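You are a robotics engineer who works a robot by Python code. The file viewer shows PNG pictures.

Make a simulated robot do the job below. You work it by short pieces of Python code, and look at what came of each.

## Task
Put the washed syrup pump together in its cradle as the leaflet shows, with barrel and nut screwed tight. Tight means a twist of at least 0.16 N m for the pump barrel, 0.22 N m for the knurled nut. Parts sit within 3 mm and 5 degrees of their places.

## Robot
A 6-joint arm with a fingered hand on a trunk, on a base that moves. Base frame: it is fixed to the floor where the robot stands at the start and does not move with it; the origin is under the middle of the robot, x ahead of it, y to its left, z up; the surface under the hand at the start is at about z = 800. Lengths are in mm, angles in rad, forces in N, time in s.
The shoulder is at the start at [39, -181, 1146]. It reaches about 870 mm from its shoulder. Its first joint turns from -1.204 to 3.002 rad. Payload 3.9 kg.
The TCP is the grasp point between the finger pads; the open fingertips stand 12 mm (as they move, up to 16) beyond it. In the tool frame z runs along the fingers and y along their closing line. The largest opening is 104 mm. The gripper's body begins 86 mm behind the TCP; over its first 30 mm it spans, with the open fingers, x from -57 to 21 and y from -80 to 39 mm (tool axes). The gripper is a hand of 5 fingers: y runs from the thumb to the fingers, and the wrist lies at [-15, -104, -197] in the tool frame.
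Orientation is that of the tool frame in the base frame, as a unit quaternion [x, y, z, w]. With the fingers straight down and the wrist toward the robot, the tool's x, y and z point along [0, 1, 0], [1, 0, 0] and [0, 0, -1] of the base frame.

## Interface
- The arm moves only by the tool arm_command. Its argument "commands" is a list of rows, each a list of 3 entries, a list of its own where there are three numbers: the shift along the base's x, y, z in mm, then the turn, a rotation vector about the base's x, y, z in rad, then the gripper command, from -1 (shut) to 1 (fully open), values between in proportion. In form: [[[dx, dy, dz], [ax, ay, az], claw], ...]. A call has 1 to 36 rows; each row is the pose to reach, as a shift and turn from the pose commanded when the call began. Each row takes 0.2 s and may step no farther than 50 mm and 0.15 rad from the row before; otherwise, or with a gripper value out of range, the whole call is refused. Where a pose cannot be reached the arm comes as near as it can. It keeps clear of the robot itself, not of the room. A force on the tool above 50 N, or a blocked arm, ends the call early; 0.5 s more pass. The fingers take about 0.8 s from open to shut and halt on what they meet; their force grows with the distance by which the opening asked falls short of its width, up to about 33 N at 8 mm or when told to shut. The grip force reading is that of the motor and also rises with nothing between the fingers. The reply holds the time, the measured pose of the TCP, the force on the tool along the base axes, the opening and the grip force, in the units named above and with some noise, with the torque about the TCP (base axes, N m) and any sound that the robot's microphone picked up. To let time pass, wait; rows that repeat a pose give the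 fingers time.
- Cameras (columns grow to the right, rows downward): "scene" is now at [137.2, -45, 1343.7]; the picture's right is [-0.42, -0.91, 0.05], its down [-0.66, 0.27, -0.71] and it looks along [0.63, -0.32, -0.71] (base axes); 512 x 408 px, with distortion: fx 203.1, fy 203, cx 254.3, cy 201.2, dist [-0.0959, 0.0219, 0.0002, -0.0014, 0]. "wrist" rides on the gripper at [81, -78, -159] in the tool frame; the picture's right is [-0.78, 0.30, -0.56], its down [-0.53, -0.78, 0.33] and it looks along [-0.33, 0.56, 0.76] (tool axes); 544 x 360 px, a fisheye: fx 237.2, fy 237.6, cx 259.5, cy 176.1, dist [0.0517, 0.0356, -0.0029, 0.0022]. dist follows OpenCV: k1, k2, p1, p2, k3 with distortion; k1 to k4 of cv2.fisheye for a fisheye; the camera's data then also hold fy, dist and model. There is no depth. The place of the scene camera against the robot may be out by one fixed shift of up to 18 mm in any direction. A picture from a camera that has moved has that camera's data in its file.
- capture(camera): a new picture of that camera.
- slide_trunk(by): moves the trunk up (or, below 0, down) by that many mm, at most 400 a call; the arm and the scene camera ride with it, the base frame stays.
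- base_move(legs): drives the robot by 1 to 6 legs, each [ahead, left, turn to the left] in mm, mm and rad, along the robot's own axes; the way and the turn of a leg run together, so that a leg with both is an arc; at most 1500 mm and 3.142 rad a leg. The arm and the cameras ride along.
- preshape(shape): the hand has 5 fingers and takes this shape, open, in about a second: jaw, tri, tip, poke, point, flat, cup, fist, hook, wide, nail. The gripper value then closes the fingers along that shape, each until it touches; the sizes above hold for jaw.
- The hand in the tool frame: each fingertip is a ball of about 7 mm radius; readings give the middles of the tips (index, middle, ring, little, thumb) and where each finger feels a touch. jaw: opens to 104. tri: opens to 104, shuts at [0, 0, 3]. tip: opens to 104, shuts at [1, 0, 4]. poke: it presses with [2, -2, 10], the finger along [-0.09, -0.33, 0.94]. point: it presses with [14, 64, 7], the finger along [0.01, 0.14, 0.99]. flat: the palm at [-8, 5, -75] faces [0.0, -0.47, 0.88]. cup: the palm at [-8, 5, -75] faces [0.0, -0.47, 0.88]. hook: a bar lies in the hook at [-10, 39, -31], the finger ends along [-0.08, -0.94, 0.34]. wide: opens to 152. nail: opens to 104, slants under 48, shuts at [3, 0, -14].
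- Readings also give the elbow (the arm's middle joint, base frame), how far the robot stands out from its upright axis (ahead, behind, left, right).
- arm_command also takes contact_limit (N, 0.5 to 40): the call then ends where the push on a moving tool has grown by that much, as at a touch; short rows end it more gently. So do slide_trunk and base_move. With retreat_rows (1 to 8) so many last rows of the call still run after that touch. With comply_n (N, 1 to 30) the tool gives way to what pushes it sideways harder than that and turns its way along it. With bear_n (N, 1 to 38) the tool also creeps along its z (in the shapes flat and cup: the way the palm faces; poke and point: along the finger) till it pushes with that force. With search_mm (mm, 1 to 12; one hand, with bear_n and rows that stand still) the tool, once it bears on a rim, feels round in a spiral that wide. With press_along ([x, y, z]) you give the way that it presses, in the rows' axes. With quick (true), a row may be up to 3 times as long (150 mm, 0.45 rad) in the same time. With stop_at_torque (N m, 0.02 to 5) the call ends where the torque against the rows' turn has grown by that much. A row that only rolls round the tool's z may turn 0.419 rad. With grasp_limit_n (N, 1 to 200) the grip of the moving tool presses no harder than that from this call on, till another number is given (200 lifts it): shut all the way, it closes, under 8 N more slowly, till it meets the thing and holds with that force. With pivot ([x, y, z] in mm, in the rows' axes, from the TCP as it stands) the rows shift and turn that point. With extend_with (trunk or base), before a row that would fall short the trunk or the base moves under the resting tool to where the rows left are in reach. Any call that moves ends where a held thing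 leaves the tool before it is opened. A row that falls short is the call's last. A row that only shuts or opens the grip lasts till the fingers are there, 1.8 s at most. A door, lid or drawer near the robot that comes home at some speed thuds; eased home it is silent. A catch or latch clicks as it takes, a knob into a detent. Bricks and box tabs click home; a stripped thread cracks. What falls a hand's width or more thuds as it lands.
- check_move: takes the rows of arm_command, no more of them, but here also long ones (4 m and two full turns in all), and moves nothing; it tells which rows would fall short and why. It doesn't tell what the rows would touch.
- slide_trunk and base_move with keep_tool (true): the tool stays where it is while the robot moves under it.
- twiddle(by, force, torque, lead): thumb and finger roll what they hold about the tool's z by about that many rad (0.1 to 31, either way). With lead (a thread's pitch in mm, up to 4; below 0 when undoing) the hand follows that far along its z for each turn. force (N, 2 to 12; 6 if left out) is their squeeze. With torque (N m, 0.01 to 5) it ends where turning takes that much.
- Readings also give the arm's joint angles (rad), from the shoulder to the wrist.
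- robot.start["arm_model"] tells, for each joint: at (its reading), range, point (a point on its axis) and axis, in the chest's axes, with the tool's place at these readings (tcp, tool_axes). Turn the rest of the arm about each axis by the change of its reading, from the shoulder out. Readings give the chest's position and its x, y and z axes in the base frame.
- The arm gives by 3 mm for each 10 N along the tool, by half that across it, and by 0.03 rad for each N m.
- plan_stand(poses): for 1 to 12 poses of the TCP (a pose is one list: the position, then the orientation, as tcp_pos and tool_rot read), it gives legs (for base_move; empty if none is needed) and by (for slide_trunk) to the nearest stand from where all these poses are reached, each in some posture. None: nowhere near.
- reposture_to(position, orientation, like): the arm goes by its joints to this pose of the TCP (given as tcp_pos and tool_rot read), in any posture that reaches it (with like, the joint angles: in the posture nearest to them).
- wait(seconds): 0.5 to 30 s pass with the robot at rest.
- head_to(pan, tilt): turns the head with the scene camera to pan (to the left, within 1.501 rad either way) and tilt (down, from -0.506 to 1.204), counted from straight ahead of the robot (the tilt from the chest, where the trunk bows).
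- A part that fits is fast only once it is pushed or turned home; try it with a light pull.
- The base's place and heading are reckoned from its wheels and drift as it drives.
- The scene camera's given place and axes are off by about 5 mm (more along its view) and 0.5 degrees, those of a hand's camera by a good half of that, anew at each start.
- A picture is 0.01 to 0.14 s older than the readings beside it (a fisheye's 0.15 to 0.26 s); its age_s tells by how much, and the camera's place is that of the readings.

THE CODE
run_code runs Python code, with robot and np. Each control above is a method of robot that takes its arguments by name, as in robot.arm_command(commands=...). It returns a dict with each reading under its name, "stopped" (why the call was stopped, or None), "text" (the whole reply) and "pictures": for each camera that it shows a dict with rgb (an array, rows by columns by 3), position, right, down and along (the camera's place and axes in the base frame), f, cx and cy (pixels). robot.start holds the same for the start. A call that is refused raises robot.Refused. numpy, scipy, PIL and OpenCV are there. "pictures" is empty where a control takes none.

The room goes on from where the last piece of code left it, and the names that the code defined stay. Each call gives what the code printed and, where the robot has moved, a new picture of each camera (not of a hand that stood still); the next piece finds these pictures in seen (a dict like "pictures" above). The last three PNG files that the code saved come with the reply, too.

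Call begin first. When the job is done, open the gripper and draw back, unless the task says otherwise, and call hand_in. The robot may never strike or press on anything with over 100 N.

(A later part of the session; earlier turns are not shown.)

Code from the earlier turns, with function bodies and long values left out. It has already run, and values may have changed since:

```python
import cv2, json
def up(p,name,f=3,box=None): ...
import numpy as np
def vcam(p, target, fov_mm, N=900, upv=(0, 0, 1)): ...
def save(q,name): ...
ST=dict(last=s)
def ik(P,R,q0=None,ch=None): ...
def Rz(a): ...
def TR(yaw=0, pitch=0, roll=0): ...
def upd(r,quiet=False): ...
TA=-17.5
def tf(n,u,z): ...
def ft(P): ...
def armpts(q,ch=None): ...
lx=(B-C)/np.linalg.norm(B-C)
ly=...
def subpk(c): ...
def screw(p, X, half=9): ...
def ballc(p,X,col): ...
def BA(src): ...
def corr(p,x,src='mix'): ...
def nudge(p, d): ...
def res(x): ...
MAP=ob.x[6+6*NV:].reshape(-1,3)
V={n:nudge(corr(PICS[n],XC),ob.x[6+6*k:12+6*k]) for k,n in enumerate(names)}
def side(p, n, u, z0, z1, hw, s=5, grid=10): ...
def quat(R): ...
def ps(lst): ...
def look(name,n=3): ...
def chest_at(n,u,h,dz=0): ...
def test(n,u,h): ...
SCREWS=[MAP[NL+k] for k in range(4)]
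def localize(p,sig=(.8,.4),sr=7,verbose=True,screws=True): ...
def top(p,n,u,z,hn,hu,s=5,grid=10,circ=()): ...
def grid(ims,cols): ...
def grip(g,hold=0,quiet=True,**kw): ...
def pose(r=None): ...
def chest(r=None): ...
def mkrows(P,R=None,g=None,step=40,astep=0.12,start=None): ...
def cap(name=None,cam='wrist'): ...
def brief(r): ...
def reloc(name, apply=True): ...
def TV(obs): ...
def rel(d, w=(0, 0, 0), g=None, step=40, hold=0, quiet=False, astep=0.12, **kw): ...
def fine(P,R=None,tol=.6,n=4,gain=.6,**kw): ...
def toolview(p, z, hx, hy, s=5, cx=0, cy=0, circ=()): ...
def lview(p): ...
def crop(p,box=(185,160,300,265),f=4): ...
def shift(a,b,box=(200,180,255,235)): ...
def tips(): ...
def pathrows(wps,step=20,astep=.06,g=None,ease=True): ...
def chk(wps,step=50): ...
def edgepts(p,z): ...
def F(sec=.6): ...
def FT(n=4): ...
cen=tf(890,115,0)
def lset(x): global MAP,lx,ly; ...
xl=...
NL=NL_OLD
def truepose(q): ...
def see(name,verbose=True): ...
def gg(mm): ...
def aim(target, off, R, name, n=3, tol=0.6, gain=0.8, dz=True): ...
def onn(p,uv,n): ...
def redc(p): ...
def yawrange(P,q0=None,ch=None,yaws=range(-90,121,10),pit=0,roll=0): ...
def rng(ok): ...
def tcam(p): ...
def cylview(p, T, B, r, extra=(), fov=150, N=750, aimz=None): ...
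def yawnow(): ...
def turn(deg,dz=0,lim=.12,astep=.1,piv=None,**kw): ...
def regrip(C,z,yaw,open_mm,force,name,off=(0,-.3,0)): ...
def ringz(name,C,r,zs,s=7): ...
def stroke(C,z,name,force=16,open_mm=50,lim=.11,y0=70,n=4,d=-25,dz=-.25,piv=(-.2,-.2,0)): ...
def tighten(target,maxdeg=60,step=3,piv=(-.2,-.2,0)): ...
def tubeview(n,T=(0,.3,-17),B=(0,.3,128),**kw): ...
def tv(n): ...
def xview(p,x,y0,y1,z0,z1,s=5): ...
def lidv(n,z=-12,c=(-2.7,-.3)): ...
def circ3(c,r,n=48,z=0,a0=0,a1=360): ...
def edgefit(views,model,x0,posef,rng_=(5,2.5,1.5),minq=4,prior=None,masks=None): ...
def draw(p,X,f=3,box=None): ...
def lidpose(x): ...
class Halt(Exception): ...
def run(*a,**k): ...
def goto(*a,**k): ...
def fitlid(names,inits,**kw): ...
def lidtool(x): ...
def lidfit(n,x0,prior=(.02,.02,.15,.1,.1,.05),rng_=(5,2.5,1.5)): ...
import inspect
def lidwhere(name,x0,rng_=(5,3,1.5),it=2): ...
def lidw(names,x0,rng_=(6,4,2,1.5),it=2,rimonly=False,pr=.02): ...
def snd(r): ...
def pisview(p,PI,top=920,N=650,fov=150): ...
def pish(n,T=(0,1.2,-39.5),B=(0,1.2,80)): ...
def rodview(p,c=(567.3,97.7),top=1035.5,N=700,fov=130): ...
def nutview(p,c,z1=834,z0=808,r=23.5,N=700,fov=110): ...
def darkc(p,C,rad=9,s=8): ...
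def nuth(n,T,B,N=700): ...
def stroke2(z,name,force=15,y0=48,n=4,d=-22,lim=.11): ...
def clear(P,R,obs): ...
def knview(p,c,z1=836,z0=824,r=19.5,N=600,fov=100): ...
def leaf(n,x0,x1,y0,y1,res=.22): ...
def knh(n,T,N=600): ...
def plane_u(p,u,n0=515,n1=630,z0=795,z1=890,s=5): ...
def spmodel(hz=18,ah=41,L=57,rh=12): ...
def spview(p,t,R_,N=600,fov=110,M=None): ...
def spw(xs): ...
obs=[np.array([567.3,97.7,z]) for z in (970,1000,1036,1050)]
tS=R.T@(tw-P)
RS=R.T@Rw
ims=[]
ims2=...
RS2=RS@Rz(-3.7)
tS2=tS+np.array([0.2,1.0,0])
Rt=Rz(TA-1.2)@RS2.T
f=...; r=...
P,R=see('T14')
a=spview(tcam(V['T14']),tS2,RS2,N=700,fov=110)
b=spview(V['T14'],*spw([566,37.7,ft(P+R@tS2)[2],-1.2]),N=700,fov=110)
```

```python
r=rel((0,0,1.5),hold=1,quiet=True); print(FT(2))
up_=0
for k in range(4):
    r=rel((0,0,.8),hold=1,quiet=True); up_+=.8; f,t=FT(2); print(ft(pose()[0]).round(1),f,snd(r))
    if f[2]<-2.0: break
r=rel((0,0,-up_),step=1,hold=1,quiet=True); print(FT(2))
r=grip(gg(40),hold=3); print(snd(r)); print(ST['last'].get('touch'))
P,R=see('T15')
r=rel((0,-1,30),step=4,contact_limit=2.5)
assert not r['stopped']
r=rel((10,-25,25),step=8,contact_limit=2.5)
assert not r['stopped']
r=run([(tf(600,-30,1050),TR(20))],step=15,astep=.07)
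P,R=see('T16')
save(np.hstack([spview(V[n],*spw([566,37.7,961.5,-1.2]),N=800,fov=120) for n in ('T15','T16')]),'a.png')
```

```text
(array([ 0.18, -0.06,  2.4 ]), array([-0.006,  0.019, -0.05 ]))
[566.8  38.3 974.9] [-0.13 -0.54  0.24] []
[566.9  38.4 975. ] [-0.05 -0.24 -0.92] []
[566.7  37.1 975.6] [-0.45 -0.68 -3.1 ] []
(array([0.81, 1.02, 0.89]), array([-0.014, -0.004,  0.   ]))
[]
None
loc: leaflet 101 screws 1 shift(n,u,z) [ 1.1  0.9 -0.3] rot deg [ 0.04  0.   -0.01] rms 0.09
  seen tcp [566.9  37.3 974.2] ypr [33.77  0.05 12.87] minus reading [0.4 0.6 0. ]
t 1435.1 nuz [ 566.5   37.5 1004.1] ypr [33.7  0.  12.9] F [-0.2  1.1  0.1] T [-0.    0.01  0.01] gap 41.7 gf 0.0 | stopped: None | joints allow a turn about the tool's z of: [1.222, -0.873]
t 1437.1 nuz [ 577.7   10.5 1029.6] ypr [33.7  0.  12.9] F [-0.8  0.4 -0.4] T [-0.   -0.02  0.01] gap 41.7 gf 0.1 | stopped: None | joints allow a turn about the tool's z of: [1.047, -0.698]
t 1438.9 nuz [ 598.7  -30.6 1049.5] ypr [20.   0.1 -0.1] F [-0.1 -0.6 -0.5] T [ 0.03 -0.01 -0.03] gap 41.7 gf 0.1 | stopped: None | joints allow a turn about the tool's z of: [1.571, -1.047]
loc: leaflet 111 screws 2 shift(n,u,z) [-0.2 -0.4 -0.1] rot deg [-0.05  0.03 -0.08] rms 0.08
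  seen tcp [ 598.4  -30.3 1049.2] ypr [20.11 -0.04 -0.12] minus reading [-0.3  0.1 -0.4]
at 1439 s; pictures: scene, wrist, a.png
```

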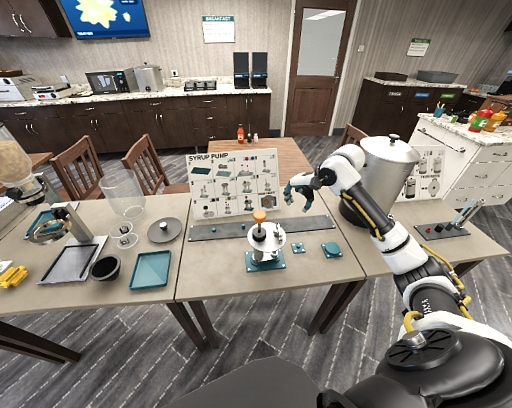

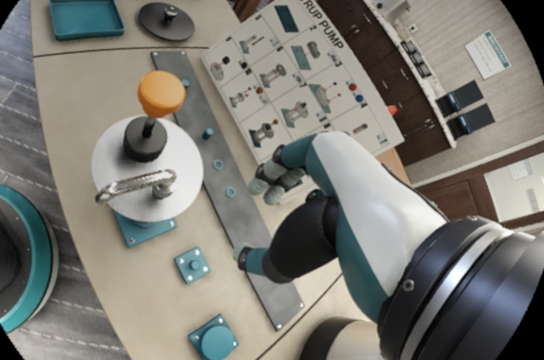

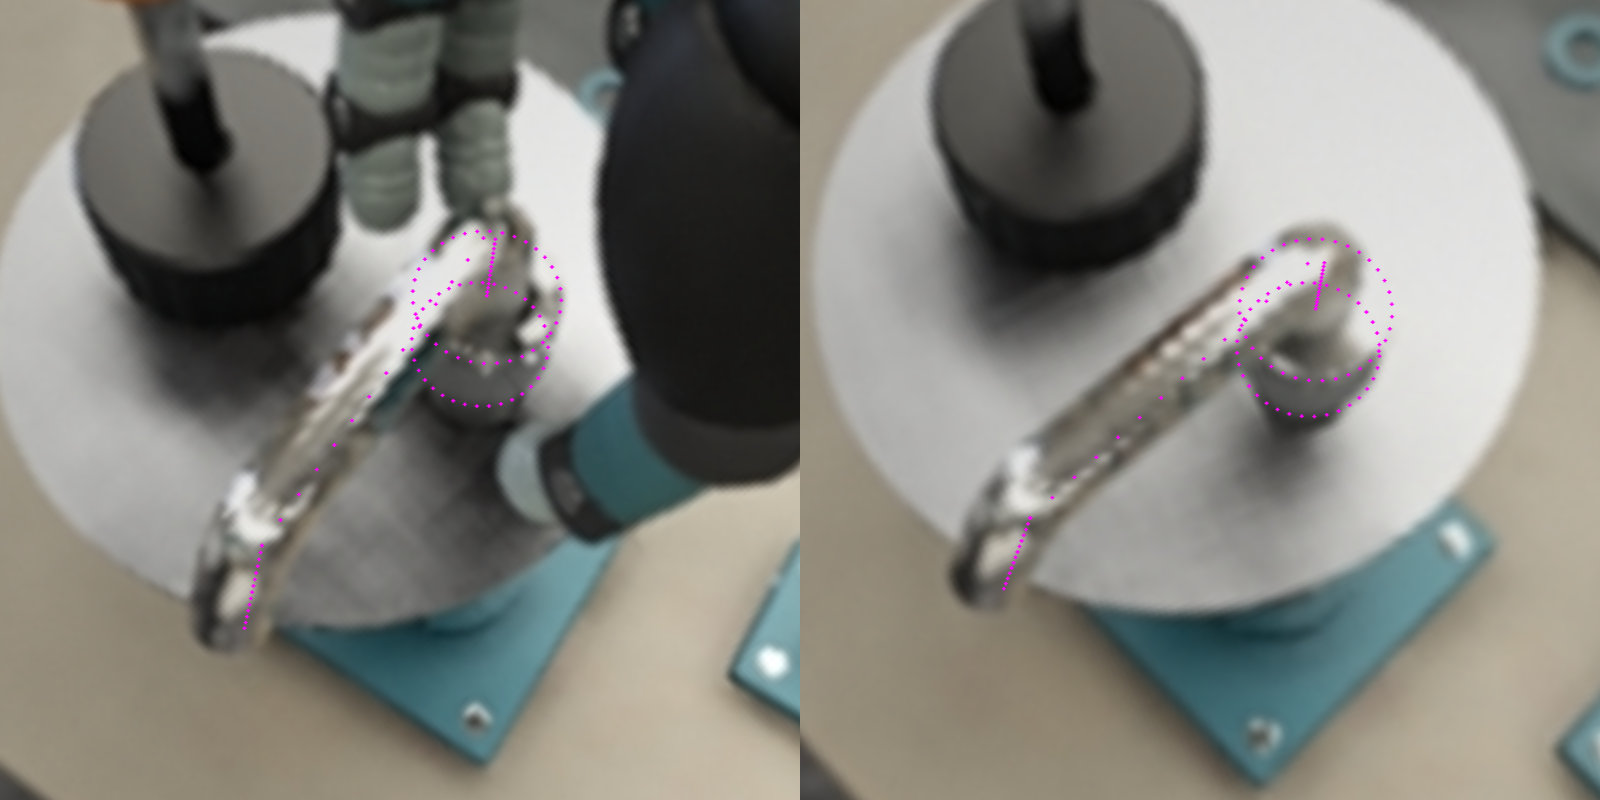

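```python
r=run([(tf(640,-16,1040),TR(0))],step=15,astep=.07)
P,R=see('T17'); print(ft(V['T17']['position']))
a=top(V['T17'],545,55,1002,65,70,s=7,circ=[(566,37.7,6),(509,38.9,6)])
b=spview(V['T17'],*spw([566,37.7,962,-1.2]),N=a.shape[0],fov=110)
save(np.hstack([a,b]),'a.png')
```

```text
t 1441.4 nuz [ 638.2  -14.8 1040. ] ypr [-0.1 -0.3  0.2] F [1.3 0.8 0.6] T [ 0.05  0.01 -0.01] gap 41.7 gf 0.0 | stopped: None | joints allow a turn about the tool's z of: [1.571, -1.222]
loc: leaflet 104 screws 0 shift(n,u,z) [-0.4  0.3 -0.1] rot deg [0.07 0.05 0.01] rms 0.06
  seen tcp [ 639.1  -15.  1039.7] ypr [ 0.03 -0.32  0.03] minus reading [ 1.  -0.2 -0.3]
[ 541.964   37.16  1198.996]
at 1442 s; pictures: scene, wrist, a.png
```

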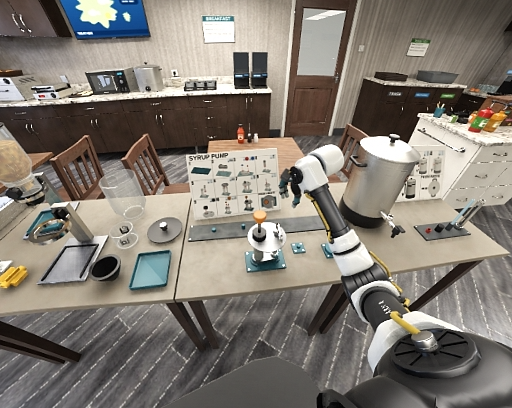

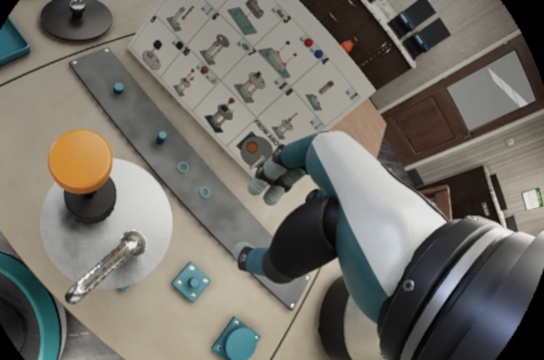

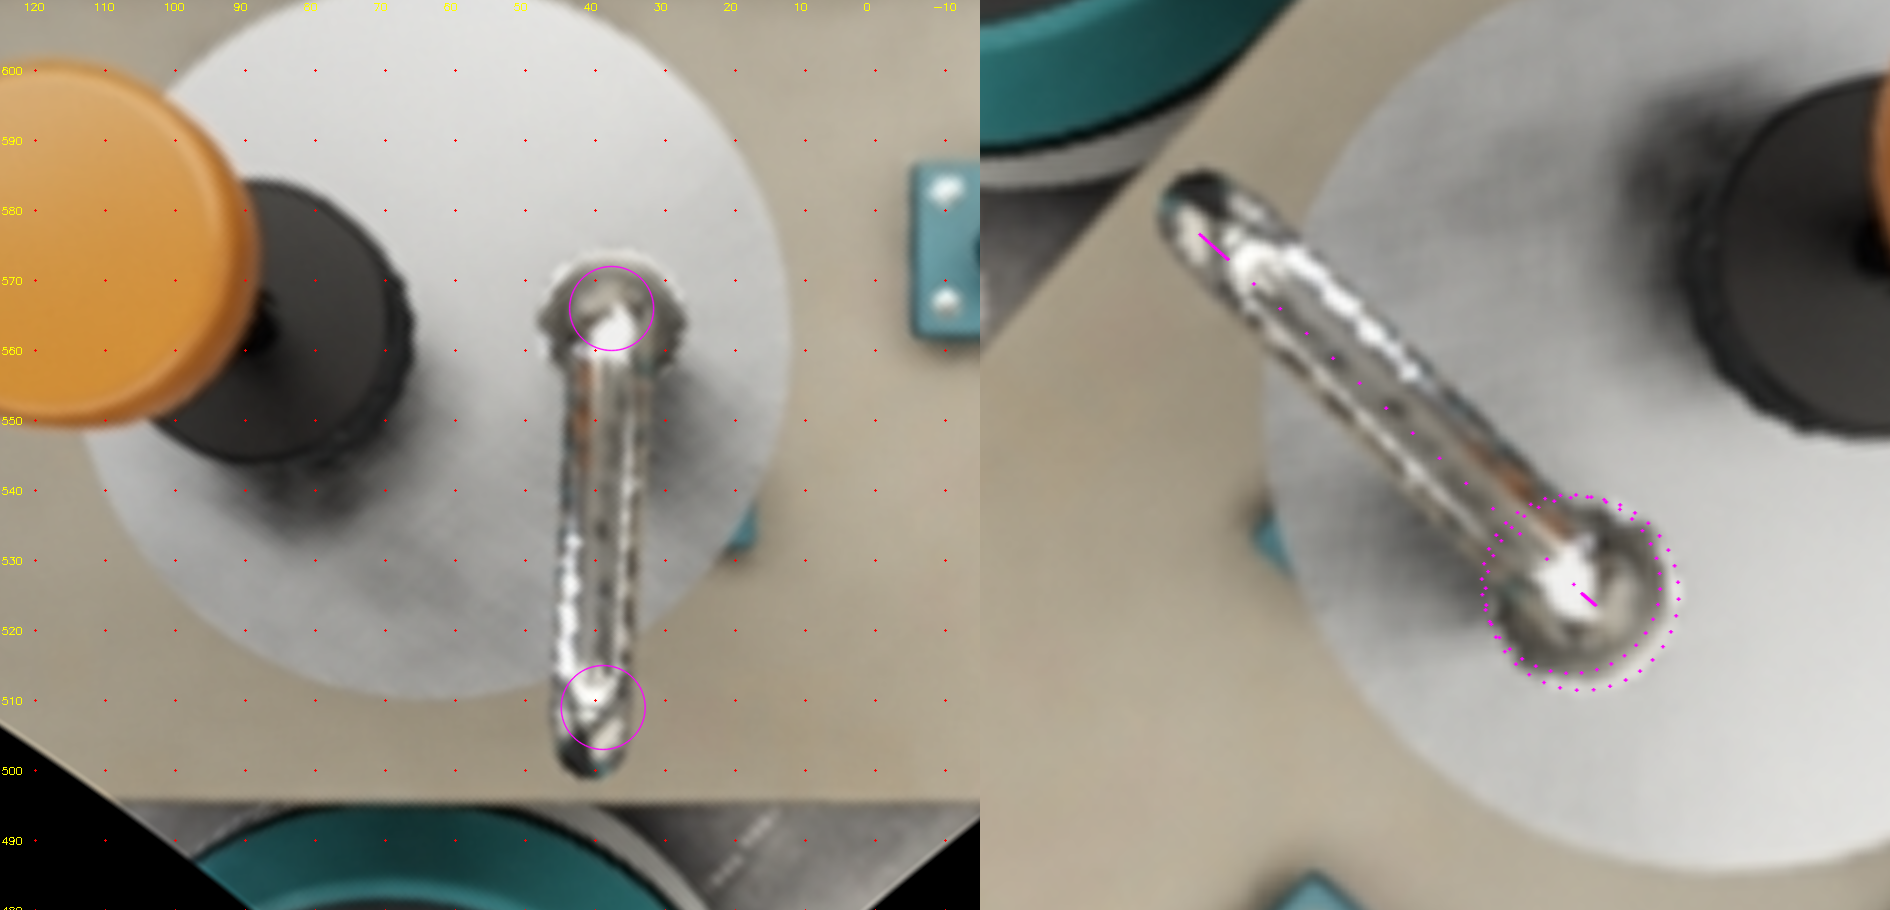

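```python
print([ft(s).round(1) for s in SCREWS])
S=np.array([ft(s) for s in SCREWS])
for i in range(len(S)):
    for j in range(i):
        d=S[i]-S[j]; print(i,j,np.linalg.norm(d).round(1),np.degrees(np.arctan2(d[1],d[0])).round(2))
ims=[leaf(n,95,205,55,150,.14) for n in ('Q1','Q2','T4')]
save(np.hstack(ims),'a.png')
```

```text
[array([531. , 138.1, 809. ]), array([602.5,   6.2, 809. ]), array([603. , 138.1, 808.6]), array([530.8,   6.3, 809. ])]
1 0 150.0 -61.53
2 0 72.0 0.01
2 1 131.9 89.81
3 0 131.7 -90.12
3 1 71.8 179.87
3 2 150.3 -118.73
at 1442 s; pictures: none, as the robot has not moved
```

```python
Gn=tf(520,39.8,1002)
for y,pt in ((72.5,25),(65,25),(57.5,25),(57.5,15)):
    Rn_=TR(y,pt,0); Pn=Gn-Rn_@np.array([0,0,3.5])
    print(y,pt,chk([(tf(560,-30,1050),TR(40,10)),(Pn+tf(0,-12,35),Rn_),(Pn,Rn_),(Pn+tf(0,-20,0),Rn_)]),clear(Pn,Rn_,obs)[:2])
```

```text
72.5 25 would fall short: row 5 (row 5: the arm can't take that pose from this posture; short by 8.0 mm and 0.07 rad; another posture of the arm reaches the last pose; with extend_with the robot looks for a place from which the rows are in reach) (np.float64(0.0), [468, 394, 255, 202, 76])
65 25 would fall short: row 5 (row 5: the arm can't take that pose from this posture; short by 8.0 mm and 0.07 rad; another posture of the arm reaches the last pose; with extend_with the robot looks for a place from which the rows are in reach) (np.float64(0.0), [491, 422, 260, 206, 76])
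57.5 25 would fall short: row 5 (row 5: the arm can't take that pose from this posture; short by 8.0 mm and 0.07 rad; another posture of the arm reaches the last pose; with extend_with the robot looks for a place from which the rows are in reach) (np.float64(0.0), [508, 446, 263, 209, 76])
57.5 15 would fall short: row 5 (row 5: the arm can't take that pose from this posture; short by 8.0 mm and 0.07 rad; another posture of the arm reaches the last pose; with extend_with the robot looks for a place from which the rows are in reach) (np.float64(0.0), [494, 421, 251, 197, 75])
at 1442 s; pictures: scene, wrist
```

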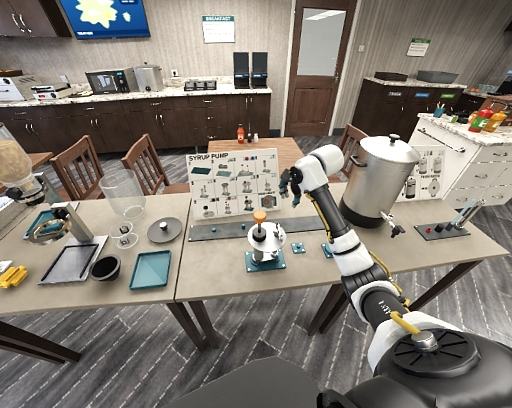

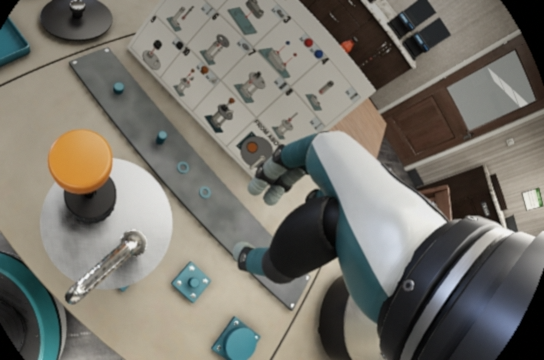

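```python
Rn_=TR(70,22,0); OF=np.array([0,22,3.8]); Pn=tf(522,58,1002)-Rn_@OF
wps=[(tf(600,-70,1020),TR(25,8)),(tf(540,-40,1020),TR(55,20)),(Pn+tf(0,-45,42),Rn_),(Pn+tf(0,0,42),Rn_)]
print(chk(wps+[(Pn,Rn_),(Pn+tf(0,-12,0),Rn_)]))
r=run(wps,step=18,astep=.09,g=gg(30))
P,R=aim(tf(522,58,1044),OF,Rn_,'U0',n=2); tips()
r=rel((0,0,-42),step=3,contact_limit=2)
P,R=see('U1'); f=np.array(ST['last']['fingertips']); print([ft(P+R@f[k]).round(1).tolist() for k in (0,1,4)])
save(spview(V['U1'],*spw([566,37.7,962,-2.8]),N=800,fov=150),'b.png')
```

```text
every row is in reach
t 1446.7 nuz [ 521.9   36.5 1039.9] ypr [70.  22.3 -0.2] F [ 0.3 -0.5  0.2] T [-0.02  0.02  0.01] gap 31.2 gf 0.0 | stopped: None | joints allow a turn about the tool's z of: [0.524, -0.698]
  aim err [-1.  -1.2  0.1] rot [-0.36  0.18  0.03] seen-reading [ 0.3  0.8 -0.5]
  aim err [-0.5  0.2  0.4] rot [ 0.1   0.03 -0.04] seen-reading [-0.9  0.6 -0.7]
   tips [ 8.5 23.2  4.3] [-8.6 23.2  3.5] [ -0.1 -23.9   2.6] gap 31.2 gf 0.1
t 1451.3 nuz [522.2  35.2 997.1] ypr [69.8 21.9  0. ] F [0.2 0.9 0. ] T [-0.01 -0.   -0.01] gap 31.2 gf 0.0 | stopped: None | joints allow a turn about the tool's z of: [0.698, -0.698]
loc: leaflet 10 screws 2 shift(n,u,z) [ 0.3  0.7 -0.1] rot deg [ 0.05 -0.    0.1 ] rms 0.11
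  seen tcp [522.2  35.8 997.6] ypr [70.05 21.98 -0.03] minus reading [0.2 0.5 0.4]
[[514.7, 59.3, 1002.3], [531.8, 58.2, 1003.0], [521.4, 14.6, 986.2]]
at 1452 s; pictures: scene, wrist, b.png
```

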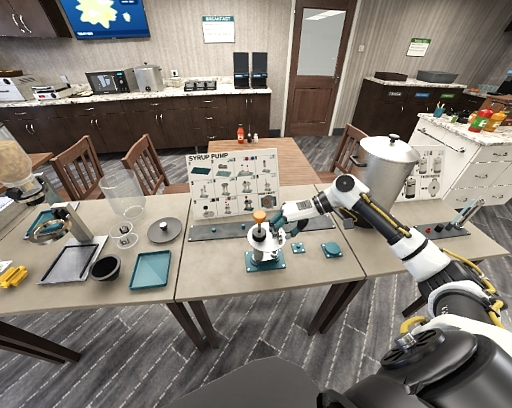

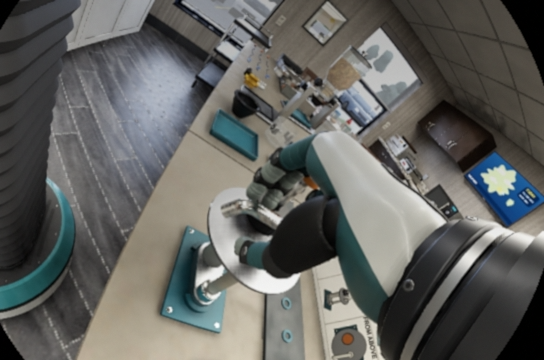

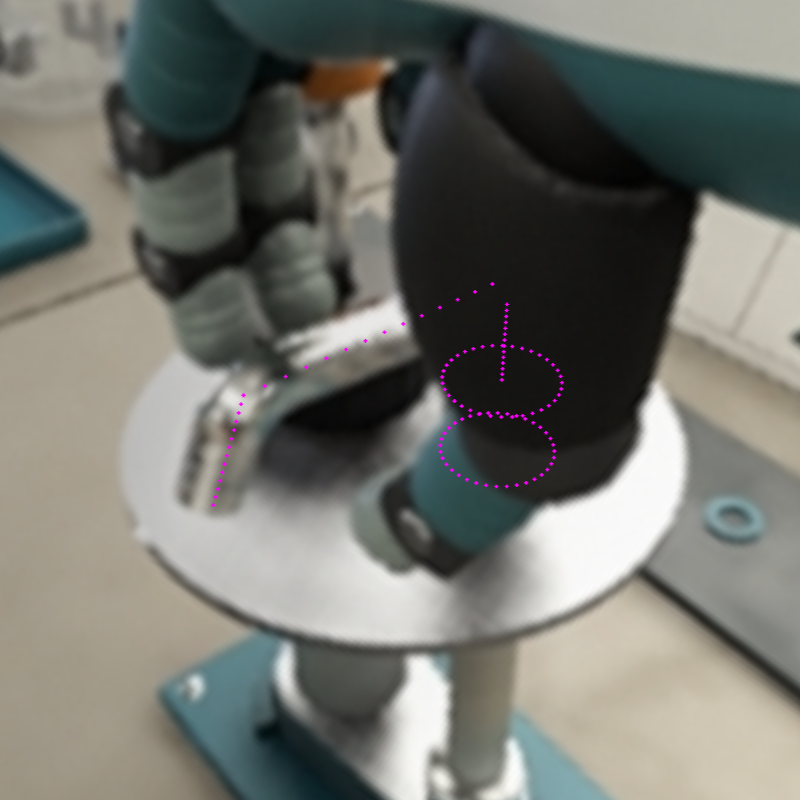

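```python
r=rel((0,-4,0),hold=1,quiet=True); tot_=4; first=None
for k in range(8):
    r=rel((0,-.8,0),hold=1,quiet=True); tot_+=.8; f,t=FT(2); tc=ST['last'].get('touch'); print(round(tot_,1),ft(pose()[0]).round(1),f,tc,snd(r))
    if first is None and (tc or f[1]>.5): first=tot_
    if f[1]>1.5 or (first and tot_-first>1.5): break
P,R=see('U2'); f=np.array(ST['last']['fingertips']); print([ft(P+R@f[k]).round(1).tolist() for k in (0,1,4)])
r=rel((0,6,0),hold=1,quiet=True)
P,R=see('U3')
save(np.hstack([spview(V[n],*spw([566,37.7,962,-2.8]),N=550,fov=100) for n in ('U1','U2','U3')]),'b.png')
```

```text
4.8 [521.9  29.4 997.3] [0.01 0.28 0.12] None []
5.6 [523.3  29.6 999. ] [-0.14  0.65 -0.37] [[9.6, 16.9, 2.5], [-8.5, 16.9, 2.4], None, None, None] []
6.4 [523.   28.8 997.4] [-0.14  1.71  0.56] [[8.7, 17.5, 2.0], [-9.0, 16.8, 1.6], None, None, None] []
loc: leaflet 10 screws 2 shift(n,u,z) [-0.4  0.3 -0.1] rot deg [0.05 0.   0.11] rms 0.14
  seen tcp [522.4  29.7 997.4] ypr [70.03 21.94 -0.01] minus reading [-0.3  0.9 -0.1]
[[515.0, 51.8, 1001.5], [532.5, 50.7, 1002.3], [521.6, 8.5, 986.1]]
loc: leaflet 10 screws 2 shift(n,u,z) [-0.2  0.1 -0.2] rot deg [0.01 0.02 0.08] rms 0.1
  seen tcp [522.8  35.1 998.4] ypr [70.01 21.94  0.03] minus reading [-0.2 -0.3  0.1]
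at 1459 s; pictures: scene, wrist, b.png
```

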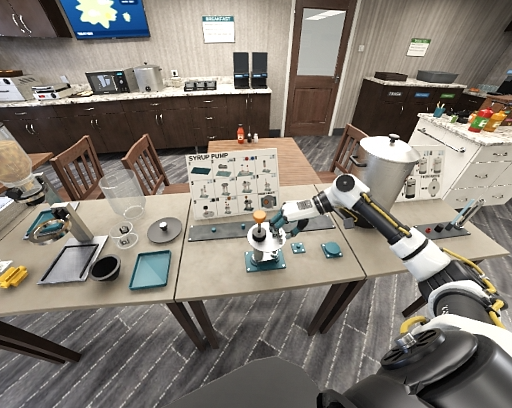

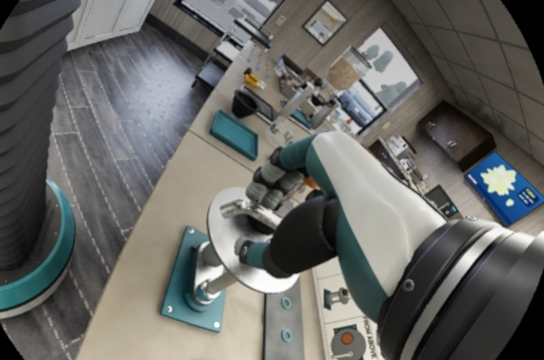

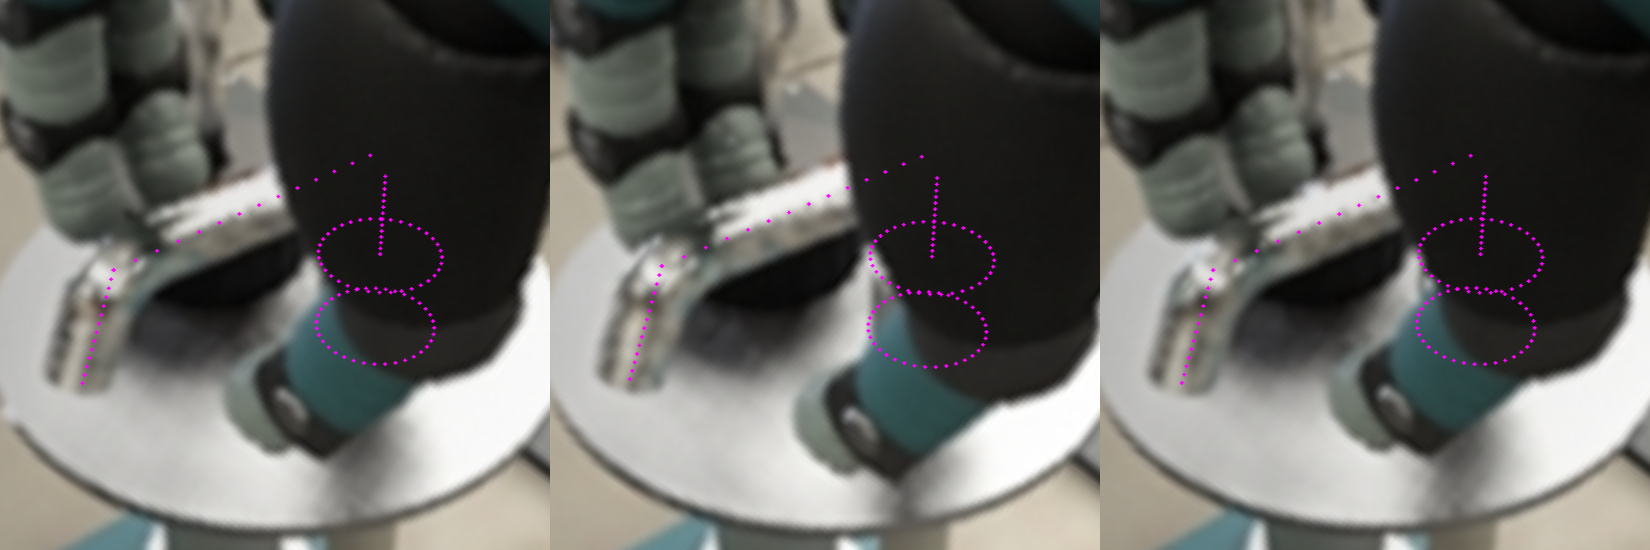

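```python
r=rel((0,0,45),step=5,contact_limit=2.5); assert not r['stopped']
r=run([(Pn+tf(0,-55,45),Rn_),(tf(560,-60,1030),TR(50,18)),(tf(640,-90,1020),TR(20,8))],step=18,astep=.09)
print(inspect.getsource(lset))
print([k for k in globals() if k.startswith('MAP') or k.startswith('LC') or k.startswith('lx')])
```

```text
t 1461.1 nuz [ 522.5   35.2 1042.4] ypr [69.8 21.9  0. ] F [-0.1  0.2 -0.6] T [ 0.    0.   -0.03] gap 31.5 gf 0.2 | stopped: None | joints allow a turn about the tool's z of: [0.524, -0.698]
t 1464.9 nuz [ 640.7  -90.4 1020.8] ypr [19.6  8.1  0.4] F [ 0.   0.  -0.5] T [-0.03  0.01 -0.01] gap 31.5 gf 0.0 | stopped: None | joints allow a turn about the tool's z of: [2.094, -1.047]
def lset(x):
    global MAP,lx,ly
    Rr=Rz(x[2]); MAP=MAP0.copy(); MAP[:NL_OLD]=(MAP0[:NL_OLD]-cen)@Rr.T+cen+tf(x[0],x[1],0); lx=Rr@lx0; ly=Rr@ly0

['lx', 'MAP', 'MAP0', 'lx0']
at 1465 s; pictures: scene, wrist
```

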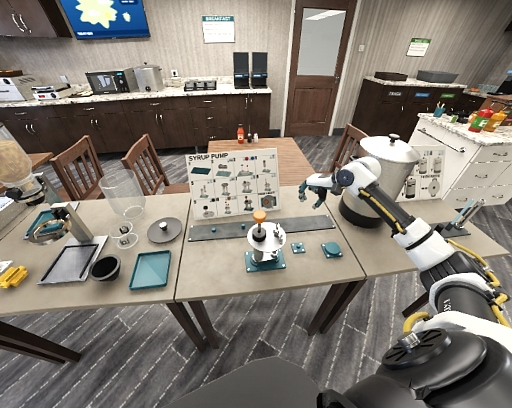

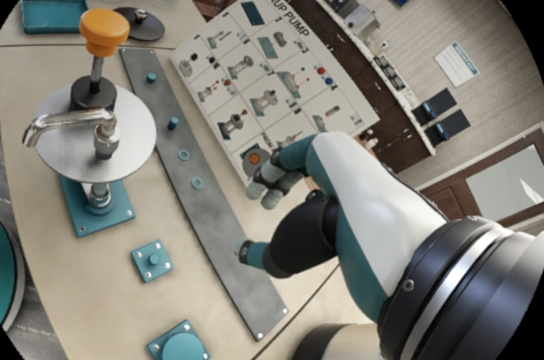

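```python
print(ft(cen),xl)
P,R=see('W0')
Rr=Rz(xl[2])
def disp(p): 
    p=tf(*p); p0=Rr.T@(p-cen-tf(xl[0],xl[1],0))+cen; return ft(p-p0).round(1),np.linalg.norm(p-p0).round(1)
for p in [(851,150,800),(915,150,930),(985,147,800),(840,-54,800),(862,355,800),(1120,-68,800),(1110,342,800)]: print(p,disp(p))
c=MAP[:NL].mean(0)
def leafg(n,res=.5):
    im=leaf(n,-260,260,-190,200,res).copy()
    for x in range(-250,260,50):
        cv2.putText(im,str(x),(int((x+260)/res)-10,10),0,.4,(255,255,0),1)
        for y in range(-150,200,50): cv2.circle(im,(int((x+260)/res),int((y+190)/res)),2,(255,0,0),-1)
    for y in range(-150,200,50): cv2.putText(im,str(y),(0,int((y+190)/res)+4),0,.4,(255,255,0),1)
    return im
save(leafg('W0'),'a.png'); save(leafg('T16'),'b.png')
sc=cap(None,'scene'); up(sc,'c.png',5,(120,130,330,260))
```

```text
[890. 115.   0.] [17.75  37.254  3.079]
loc: leaflet 122 screws 2 shift(n,u,z) [-0.5 -0.1  0.2] rot deg [ 0.05  0.04 -0.09] rms 0.07
  seen tcp [ 639.9  -90.4 1021.4] ypr [19.76  8.03  0.29] minus reading [-0.5  0.1  0.7]
(851, 150, 800) (array([17.8, 34.2,  0. ]), np.float64(38.6))
(915, 150, 930) (array([17.9, 37.6,  0. ]), np.float64(41.7))
(985, 147, 800) (array([18.1, 41.4,  0. ]), np.float64(45.2))
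(840, -54, 800) (array([28.7, 33.3,  0. ]), np.float64(44.0))
(862, 355, 800) (array([ 6.8, 35.1,  0. ]), np.float64(35.7))
(1120, -68, 800) (array([29.9, 48.3,  0. ]), np.float64(56.8))
(1110, 342, 800) (array([ 7.8, 48.4,  0. ]), np.float64(49.0))
at 1465 s; pictures: scene, wrist, a.png, b.png, c.png
```

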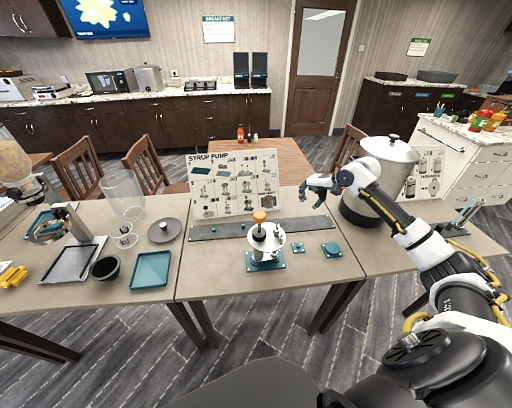

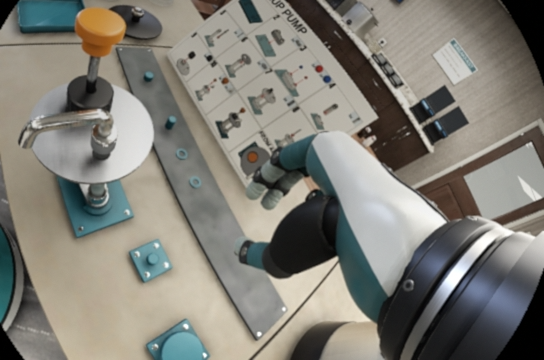

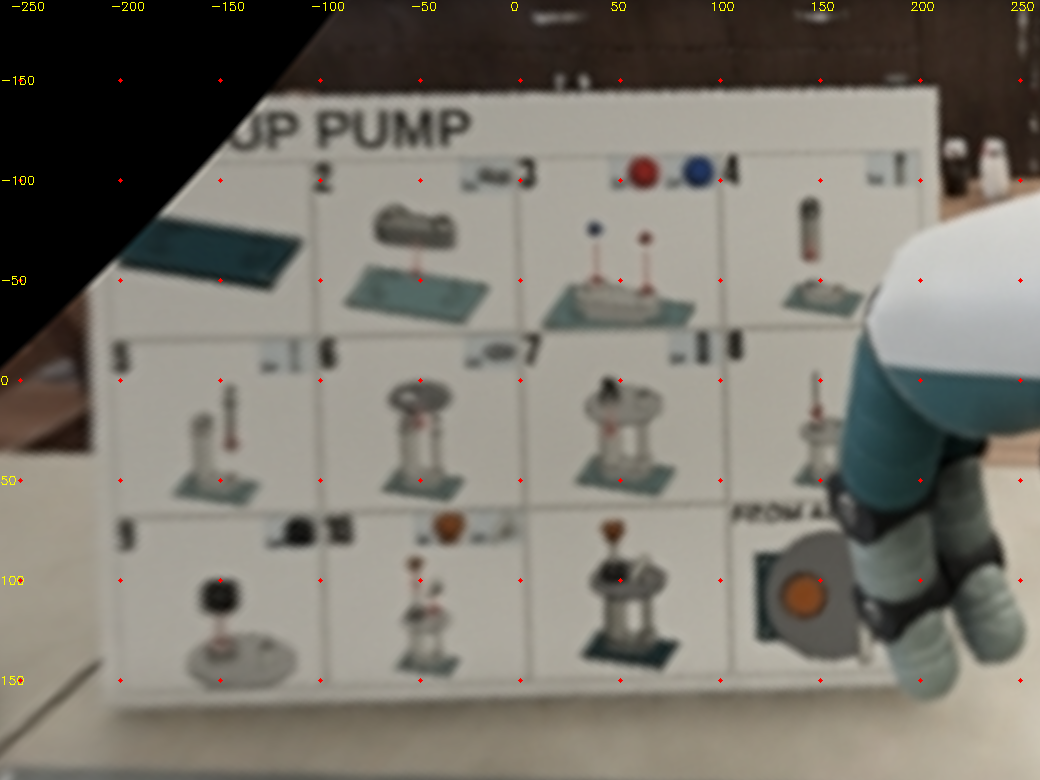

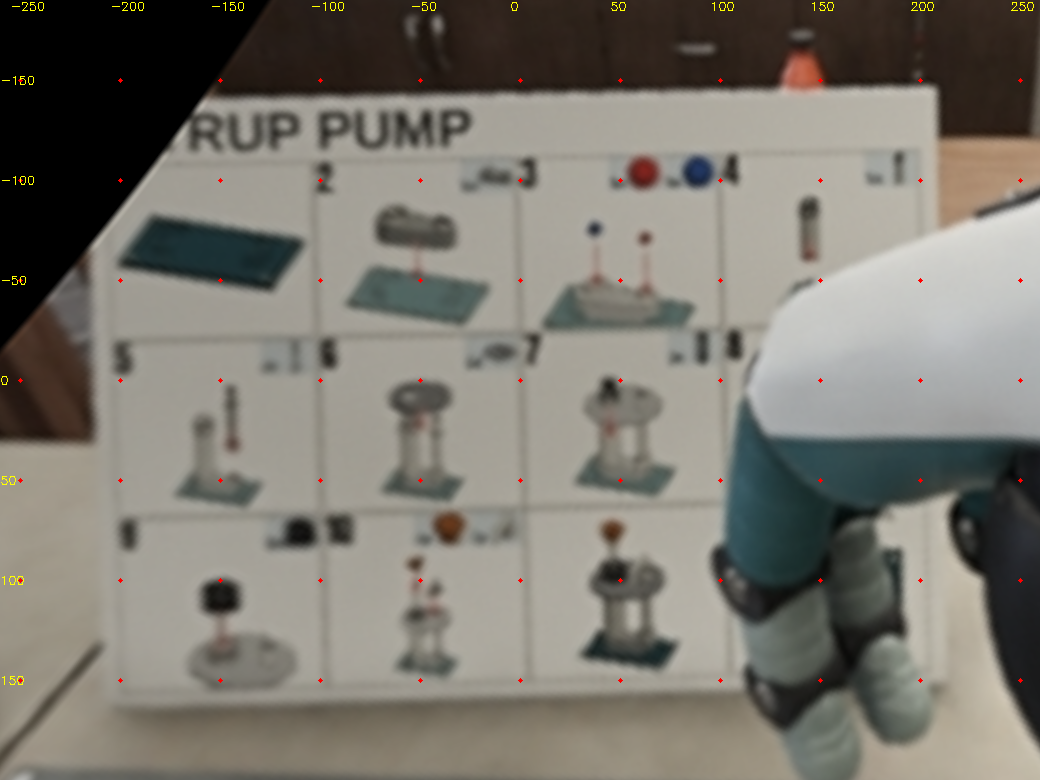

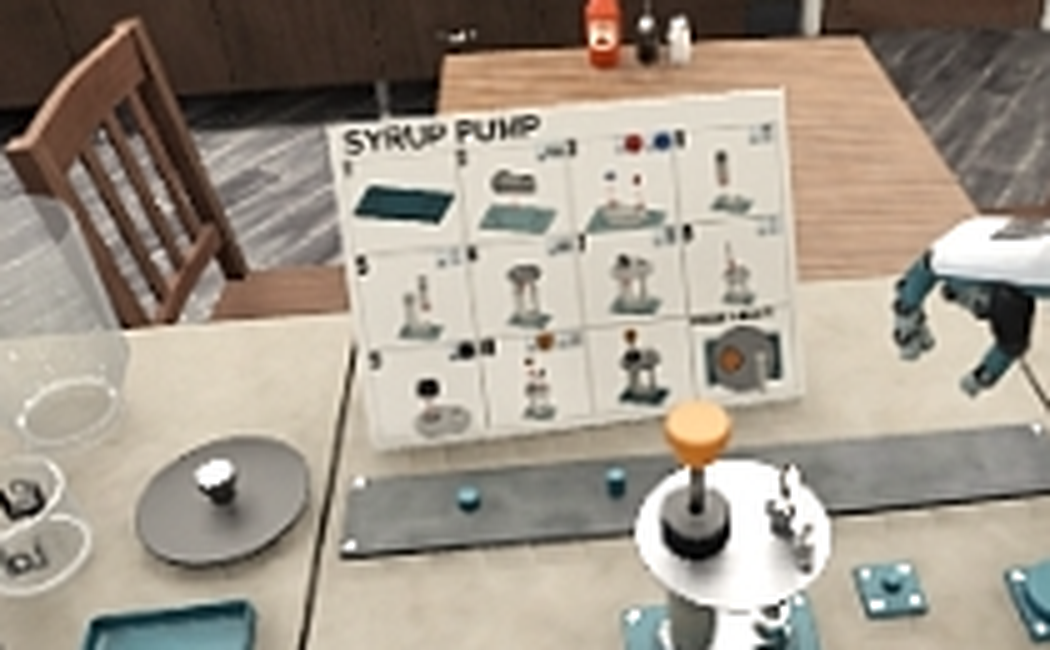

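```python
ims=[vcam(V[n],tf(930,-55,880),420,700,upv=np.array([0,0,1.]))['rgb'] for n in ('N0','N2')]
save(np.hstack(ims),'a.png')
E=lambda y:c+(-214.3+y*6/160)*lx+y*ly
for y in (0,40,80,160): print(y,ft(E(y)).round(1))
nin=np.cross(lx,ly); nin*=np.sign(ft(nin)[0]); print('inward',ft(nin).round(2))
Rq=TR(-17.5,28,0); OI=np.array([14,64,7.])
tip0=E(45)+nin*14+tf(0,22,0); print(ft(tip0))
cp,cR=chest()
for du,dn,dz in ((150,0,0),(150,15,-40),(200,15,-40),(200,15,-80)):
    ch=(cp+tf(dn,du,dz),cR); out=[]
    for d in ((-60,0,60),(0,0,0),(0,-50,0)):
        q,e=ik(tip0+tf(*d)-Rq@OI,Rq,ch=ch); out.append((round(e,1),q.round(2).tolist()))
    print(du,dn,dz,out,[p.round().tolist() for p in armpts(q,ch)[2:]])
```

```text
0 [903.  375.9 943.5]
40 [882.7 374.  909. ]
80 [862.4 372.1 874.6]
160 [821.7 368.2 805.8]
inward [ 0.86  0.03 -0.51]
[892.19  396.208 897.6  ]
150 0 0 [(np.float64(0.0), [0.68, -0.15, 0.0, 0.9, -0.81, -0.59, 0.78]), (np.float64(17.9), [1.02, 0.01, 0.0, 0.03, -1.91, -0.26, 2.05]), (np.float64(5.3), [1.01, 0.09, 0.0, 0.03, -1.98, -0.2, 2.13])] [[380.0, 233.0, 1132.0], [447.0, 246.0, 1057.0], [643.0, 315.0, 1000.0], [693.0, 315.0, 977.0], [828.0, 331.0, 876.0]]
150 15 -40 [(np.float64(0.0), [0.65, -0.19, 0.0, 1.11, -0.71, -0.73, 0.6]), (np.float64(0.0), [0.91, -0.08, 0.0, 0.37, -1.19, -0.38, 1.27]), (np.float64(0.0), [0.81, -0.03, 0.0, 0.6, -0.85, -0.41, 0.93])] [[349.0, 259.0, 1036.0], [435.0, 289.0, 990.0], [648.0, 317.0, 999.0], [697.0, 317.0, 976.0], [832.0, 332.0, 874.0]]
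200 15 -40 [(np.float64(0.0), [0.6, -0.11, 0.0, 1.23, -0.55, -0.76, 0.49]), (np.float64(0.0), [0.81, -0.03, 0.0, 0.6, -0.85, -0.41, 0.93]), (np.float64(0.0), [0.75, 0.04, 0.0, 0.74, -0.6, -0.44, 0.7])] [[343.0, 284.0, 1020.0], [433.0, 308.0, 981.0], [648.0, 317.0, 999.0], [697.0, 317.0, 976.0], [832.0, 332.0, 874.0]]
200 15 -80 [(np.float64(0.0), [0.64, -0.11, 0.0, 1.31, -0.51, -0.87, 0.42]), (np.float64(0.0), [0.8, -0.04, 0.0, 0.78, -0.65, -0.54, 0.69]), (np.float64(0.0), [0.75, 0.03, 0.0, 0.9, -0.46, -0.57, 0.54])] [[342.0, 285.0, 979.0], [437.0, 312.0, 956.0], [648.0, 317.0, 999.0], [697.0, 317.0, 976.0], [832.0, 332.0, 874.0]]
at 1465 s; pictures: a.png
```

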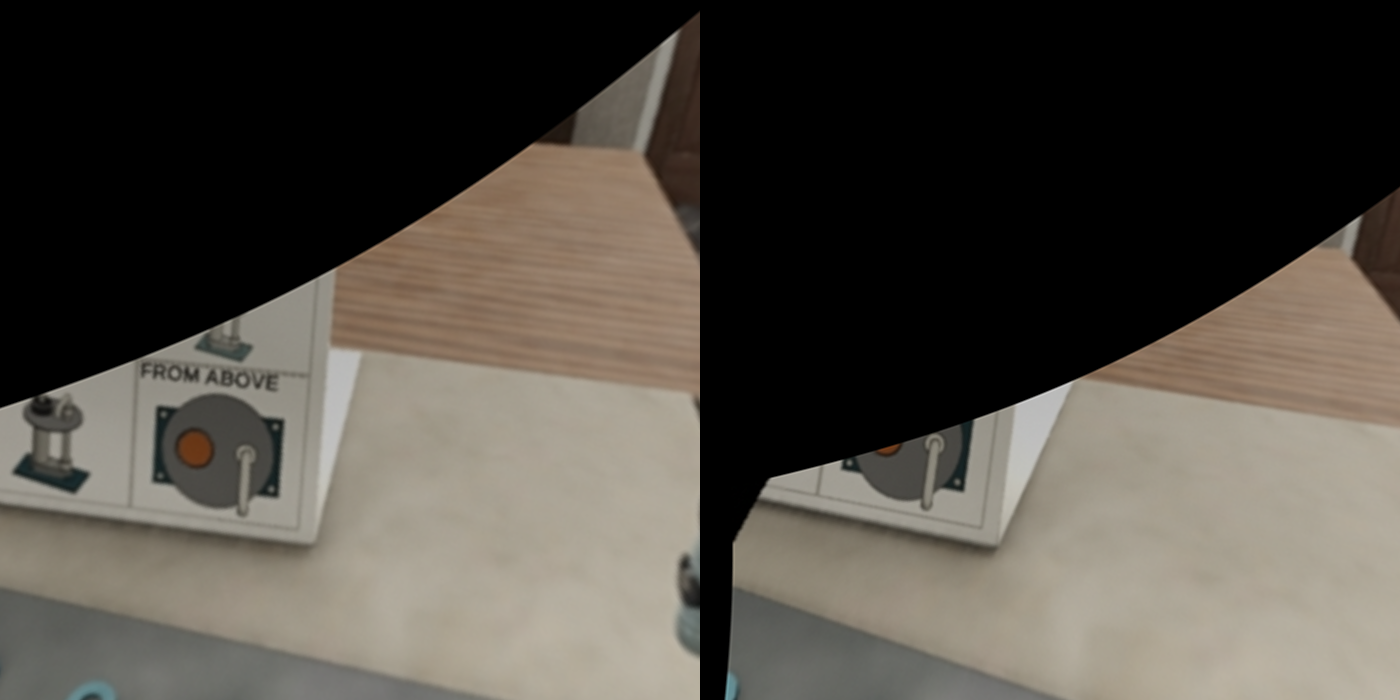

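```python
wps=[(tf(700,-60,1090),TR(5)),(tf(720,80,1100),TR(0)),(tf(720,230,1090),TR(-10))]
for P_,R_ in wps: print(clear(P_,R_,obs)[:2])
r=run(wps,step=30,astep=.1)
d=ST['oR'].T@tf(14,200,0); h=ST['last']['robot x, y, heading'][2]; d=Rz(-np.degrees(h))@d
r=upd(robot.base_move(legs=[[float(d[0]),float(d[1]),0.]]),False)
r=upd(robot.slide_trunk(by=-40),False)
r=run([(tf(700,330,1000),TR(-25))],step=25,astep=.1)
q=reloc('W1'); P,R=see('W1')
print(ST['last']['robot x, y, heading'],ST['last']['trunk travel left (down, up)'])
```

```text
(np.float64(0.0), [300, 253, 252, 286, 209])
(np.float64(0.0), [211, 155, 154, 228, 161])
(np.float64(0.0), [237, 196, 193, 236, 201])
t 1469.3 nuz [ 720.4  230.1 1089.7] ypr [-9.6 -0.1  0.1] F [-0.3 -0.2  0.8] T [0.03 0.03 0.01] gap 31.5 gf 0.1 | stopped: None | joints allow a turn about the tool's z of: [1.222, -1.222]
t 1471.4 nuz [ 734.6  435.4 1089. ] ypr [-9.7 -0.3  0.1] F [0.  0.3 0.3] T [ 0.01 -0.01  0.01] gap 31.5 gf 0.0 | stopped: None | 
t 1472.5 nuz [ 733.3  433.  1050.8] ypr [-9.7 -0.2  0.1] F [0.8 0.5 0.1] T [ 0.01 -0.02 -0.01] gap 31.5 gf 0.0 | stopped: None | 
t 1474.3 nuz [702.2 329.9 997.8] ypr [-24.8   0.3  -0.2] F [-1.4 -0.2  0.1] T [-0.    0.01 -0.01] gap 31.5 gf 0.0 | stopped: None | joints allow a turn about the tool's z of: [1.571, -2.094]
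loc: leaflet 68 screws 1 shift(n,u,z) [-1.8  0.2 -0.2] rot deg [-0.01 -0.03 -0.17] rms 0.15
loc: leaflet 68 screws 1 shift(n,u,z) [ 0.1  0.2 -0.1] rot deg [ 0.01 -0.01  0.  ] rms 0.15
  seen tcp [700.  329.5 997.8] ypr [-24.97   0.2   -0.31] minus reading [-0.1 -0.5 -0.3]
[152.7, 367.3, 0.005] [-348.0, 109.0]
at 1475 s; pictures: scene, wrist
```

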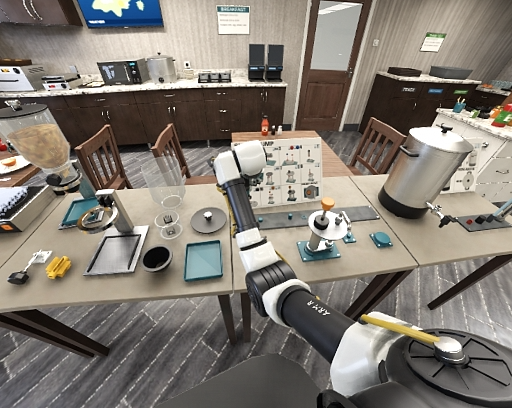

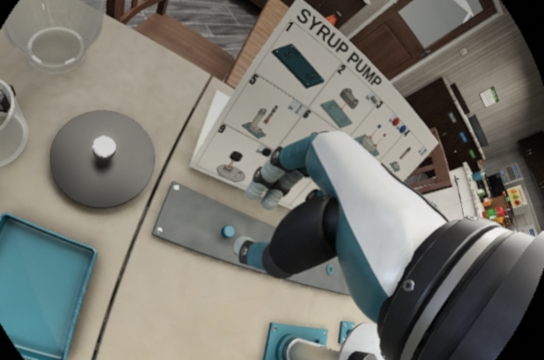

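```python
r=upd(robot.preshape(shape='point'),False); ST['g']=1.0; print(r['fingertips'])
Rq=TR(-17.5,28,0); OI=np.array(r['fingertips'][0]); 
tip0=E(40)+nin*12+tf(0,20,0); Pq=tip0-Rq@OI; print(ft(tip0),ft(Pq))
wps=[(Pq+tf(-70,0,50),Rq)]
print(chk(wps+[(Pq,Rq),(Pq+tf(0,-52,0),Rq)]))
r=run(wps,step=15,astep=.08,g=1.0,contact_limit=5)
P,R=see('W2'); f=np.array(ST['last']['fingertips']); print(f); print([((P+R@x-c)@nin).round() for x in f])
save(draw(V['W2'],np.array([E(y) for y in range(-40,161,10)]+[tip0]),3),'a.png')
```

```text
t 1476.9 nuz [700.1 329.9 998.1] ypr [-25.    0.3  -0.3] F [0.1 0.6 0.1] T [ 0.03 -0.01 -0.01] gap 0.4 gf 0.1 | stopped: None | 
[[14.7, 65.6, -1.2], [-10.7, -6.8, -54.3], [-25.3, -10.3, -58.3], [-37.2, -10.8, -59.7], [18.7, 33.7, -28.5]]
[893.012 394.387 902.923] [835.654 379.687 871.066]
every row is in reach
t 1482.0 nuz [765.5 380.4 920.7] ypr [-17.4  27.9  -0. ] F [ 0.2 -0.7 -0.9] T [ 0.02 -0.02  0.05] gap 0.4 gf 0.0 | stopped: None | joints allow a turn about the tool's z of: [1.745, -2.094]
loc: leaflet 15 screws 0 shift(n,u,z) [-0.1  0.   0. ] rot deg [ 0.01 -0.02 -0.03] rms 0.1
  seen tcp [764.5 380.3 921.3] ypr [-17.38  27.83   0.05] minus reading [-0.9 -0.2  0.6]
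[[ 14.3  62.6   0.4]
 [-10.1  -6.4 -56.9]
 [-25.5  -8.6 -61.8]
 [-36.4  -9.8 -66.8]
 [ 18.1  29.9 -27.3]]
[np.float64(-74.0), np.float64(-160.0), np.float64(-166.0), np.float64(-171.0), np.float64(-115.0)]
at 1482 s; pictures: scene, wrist, a.png
```

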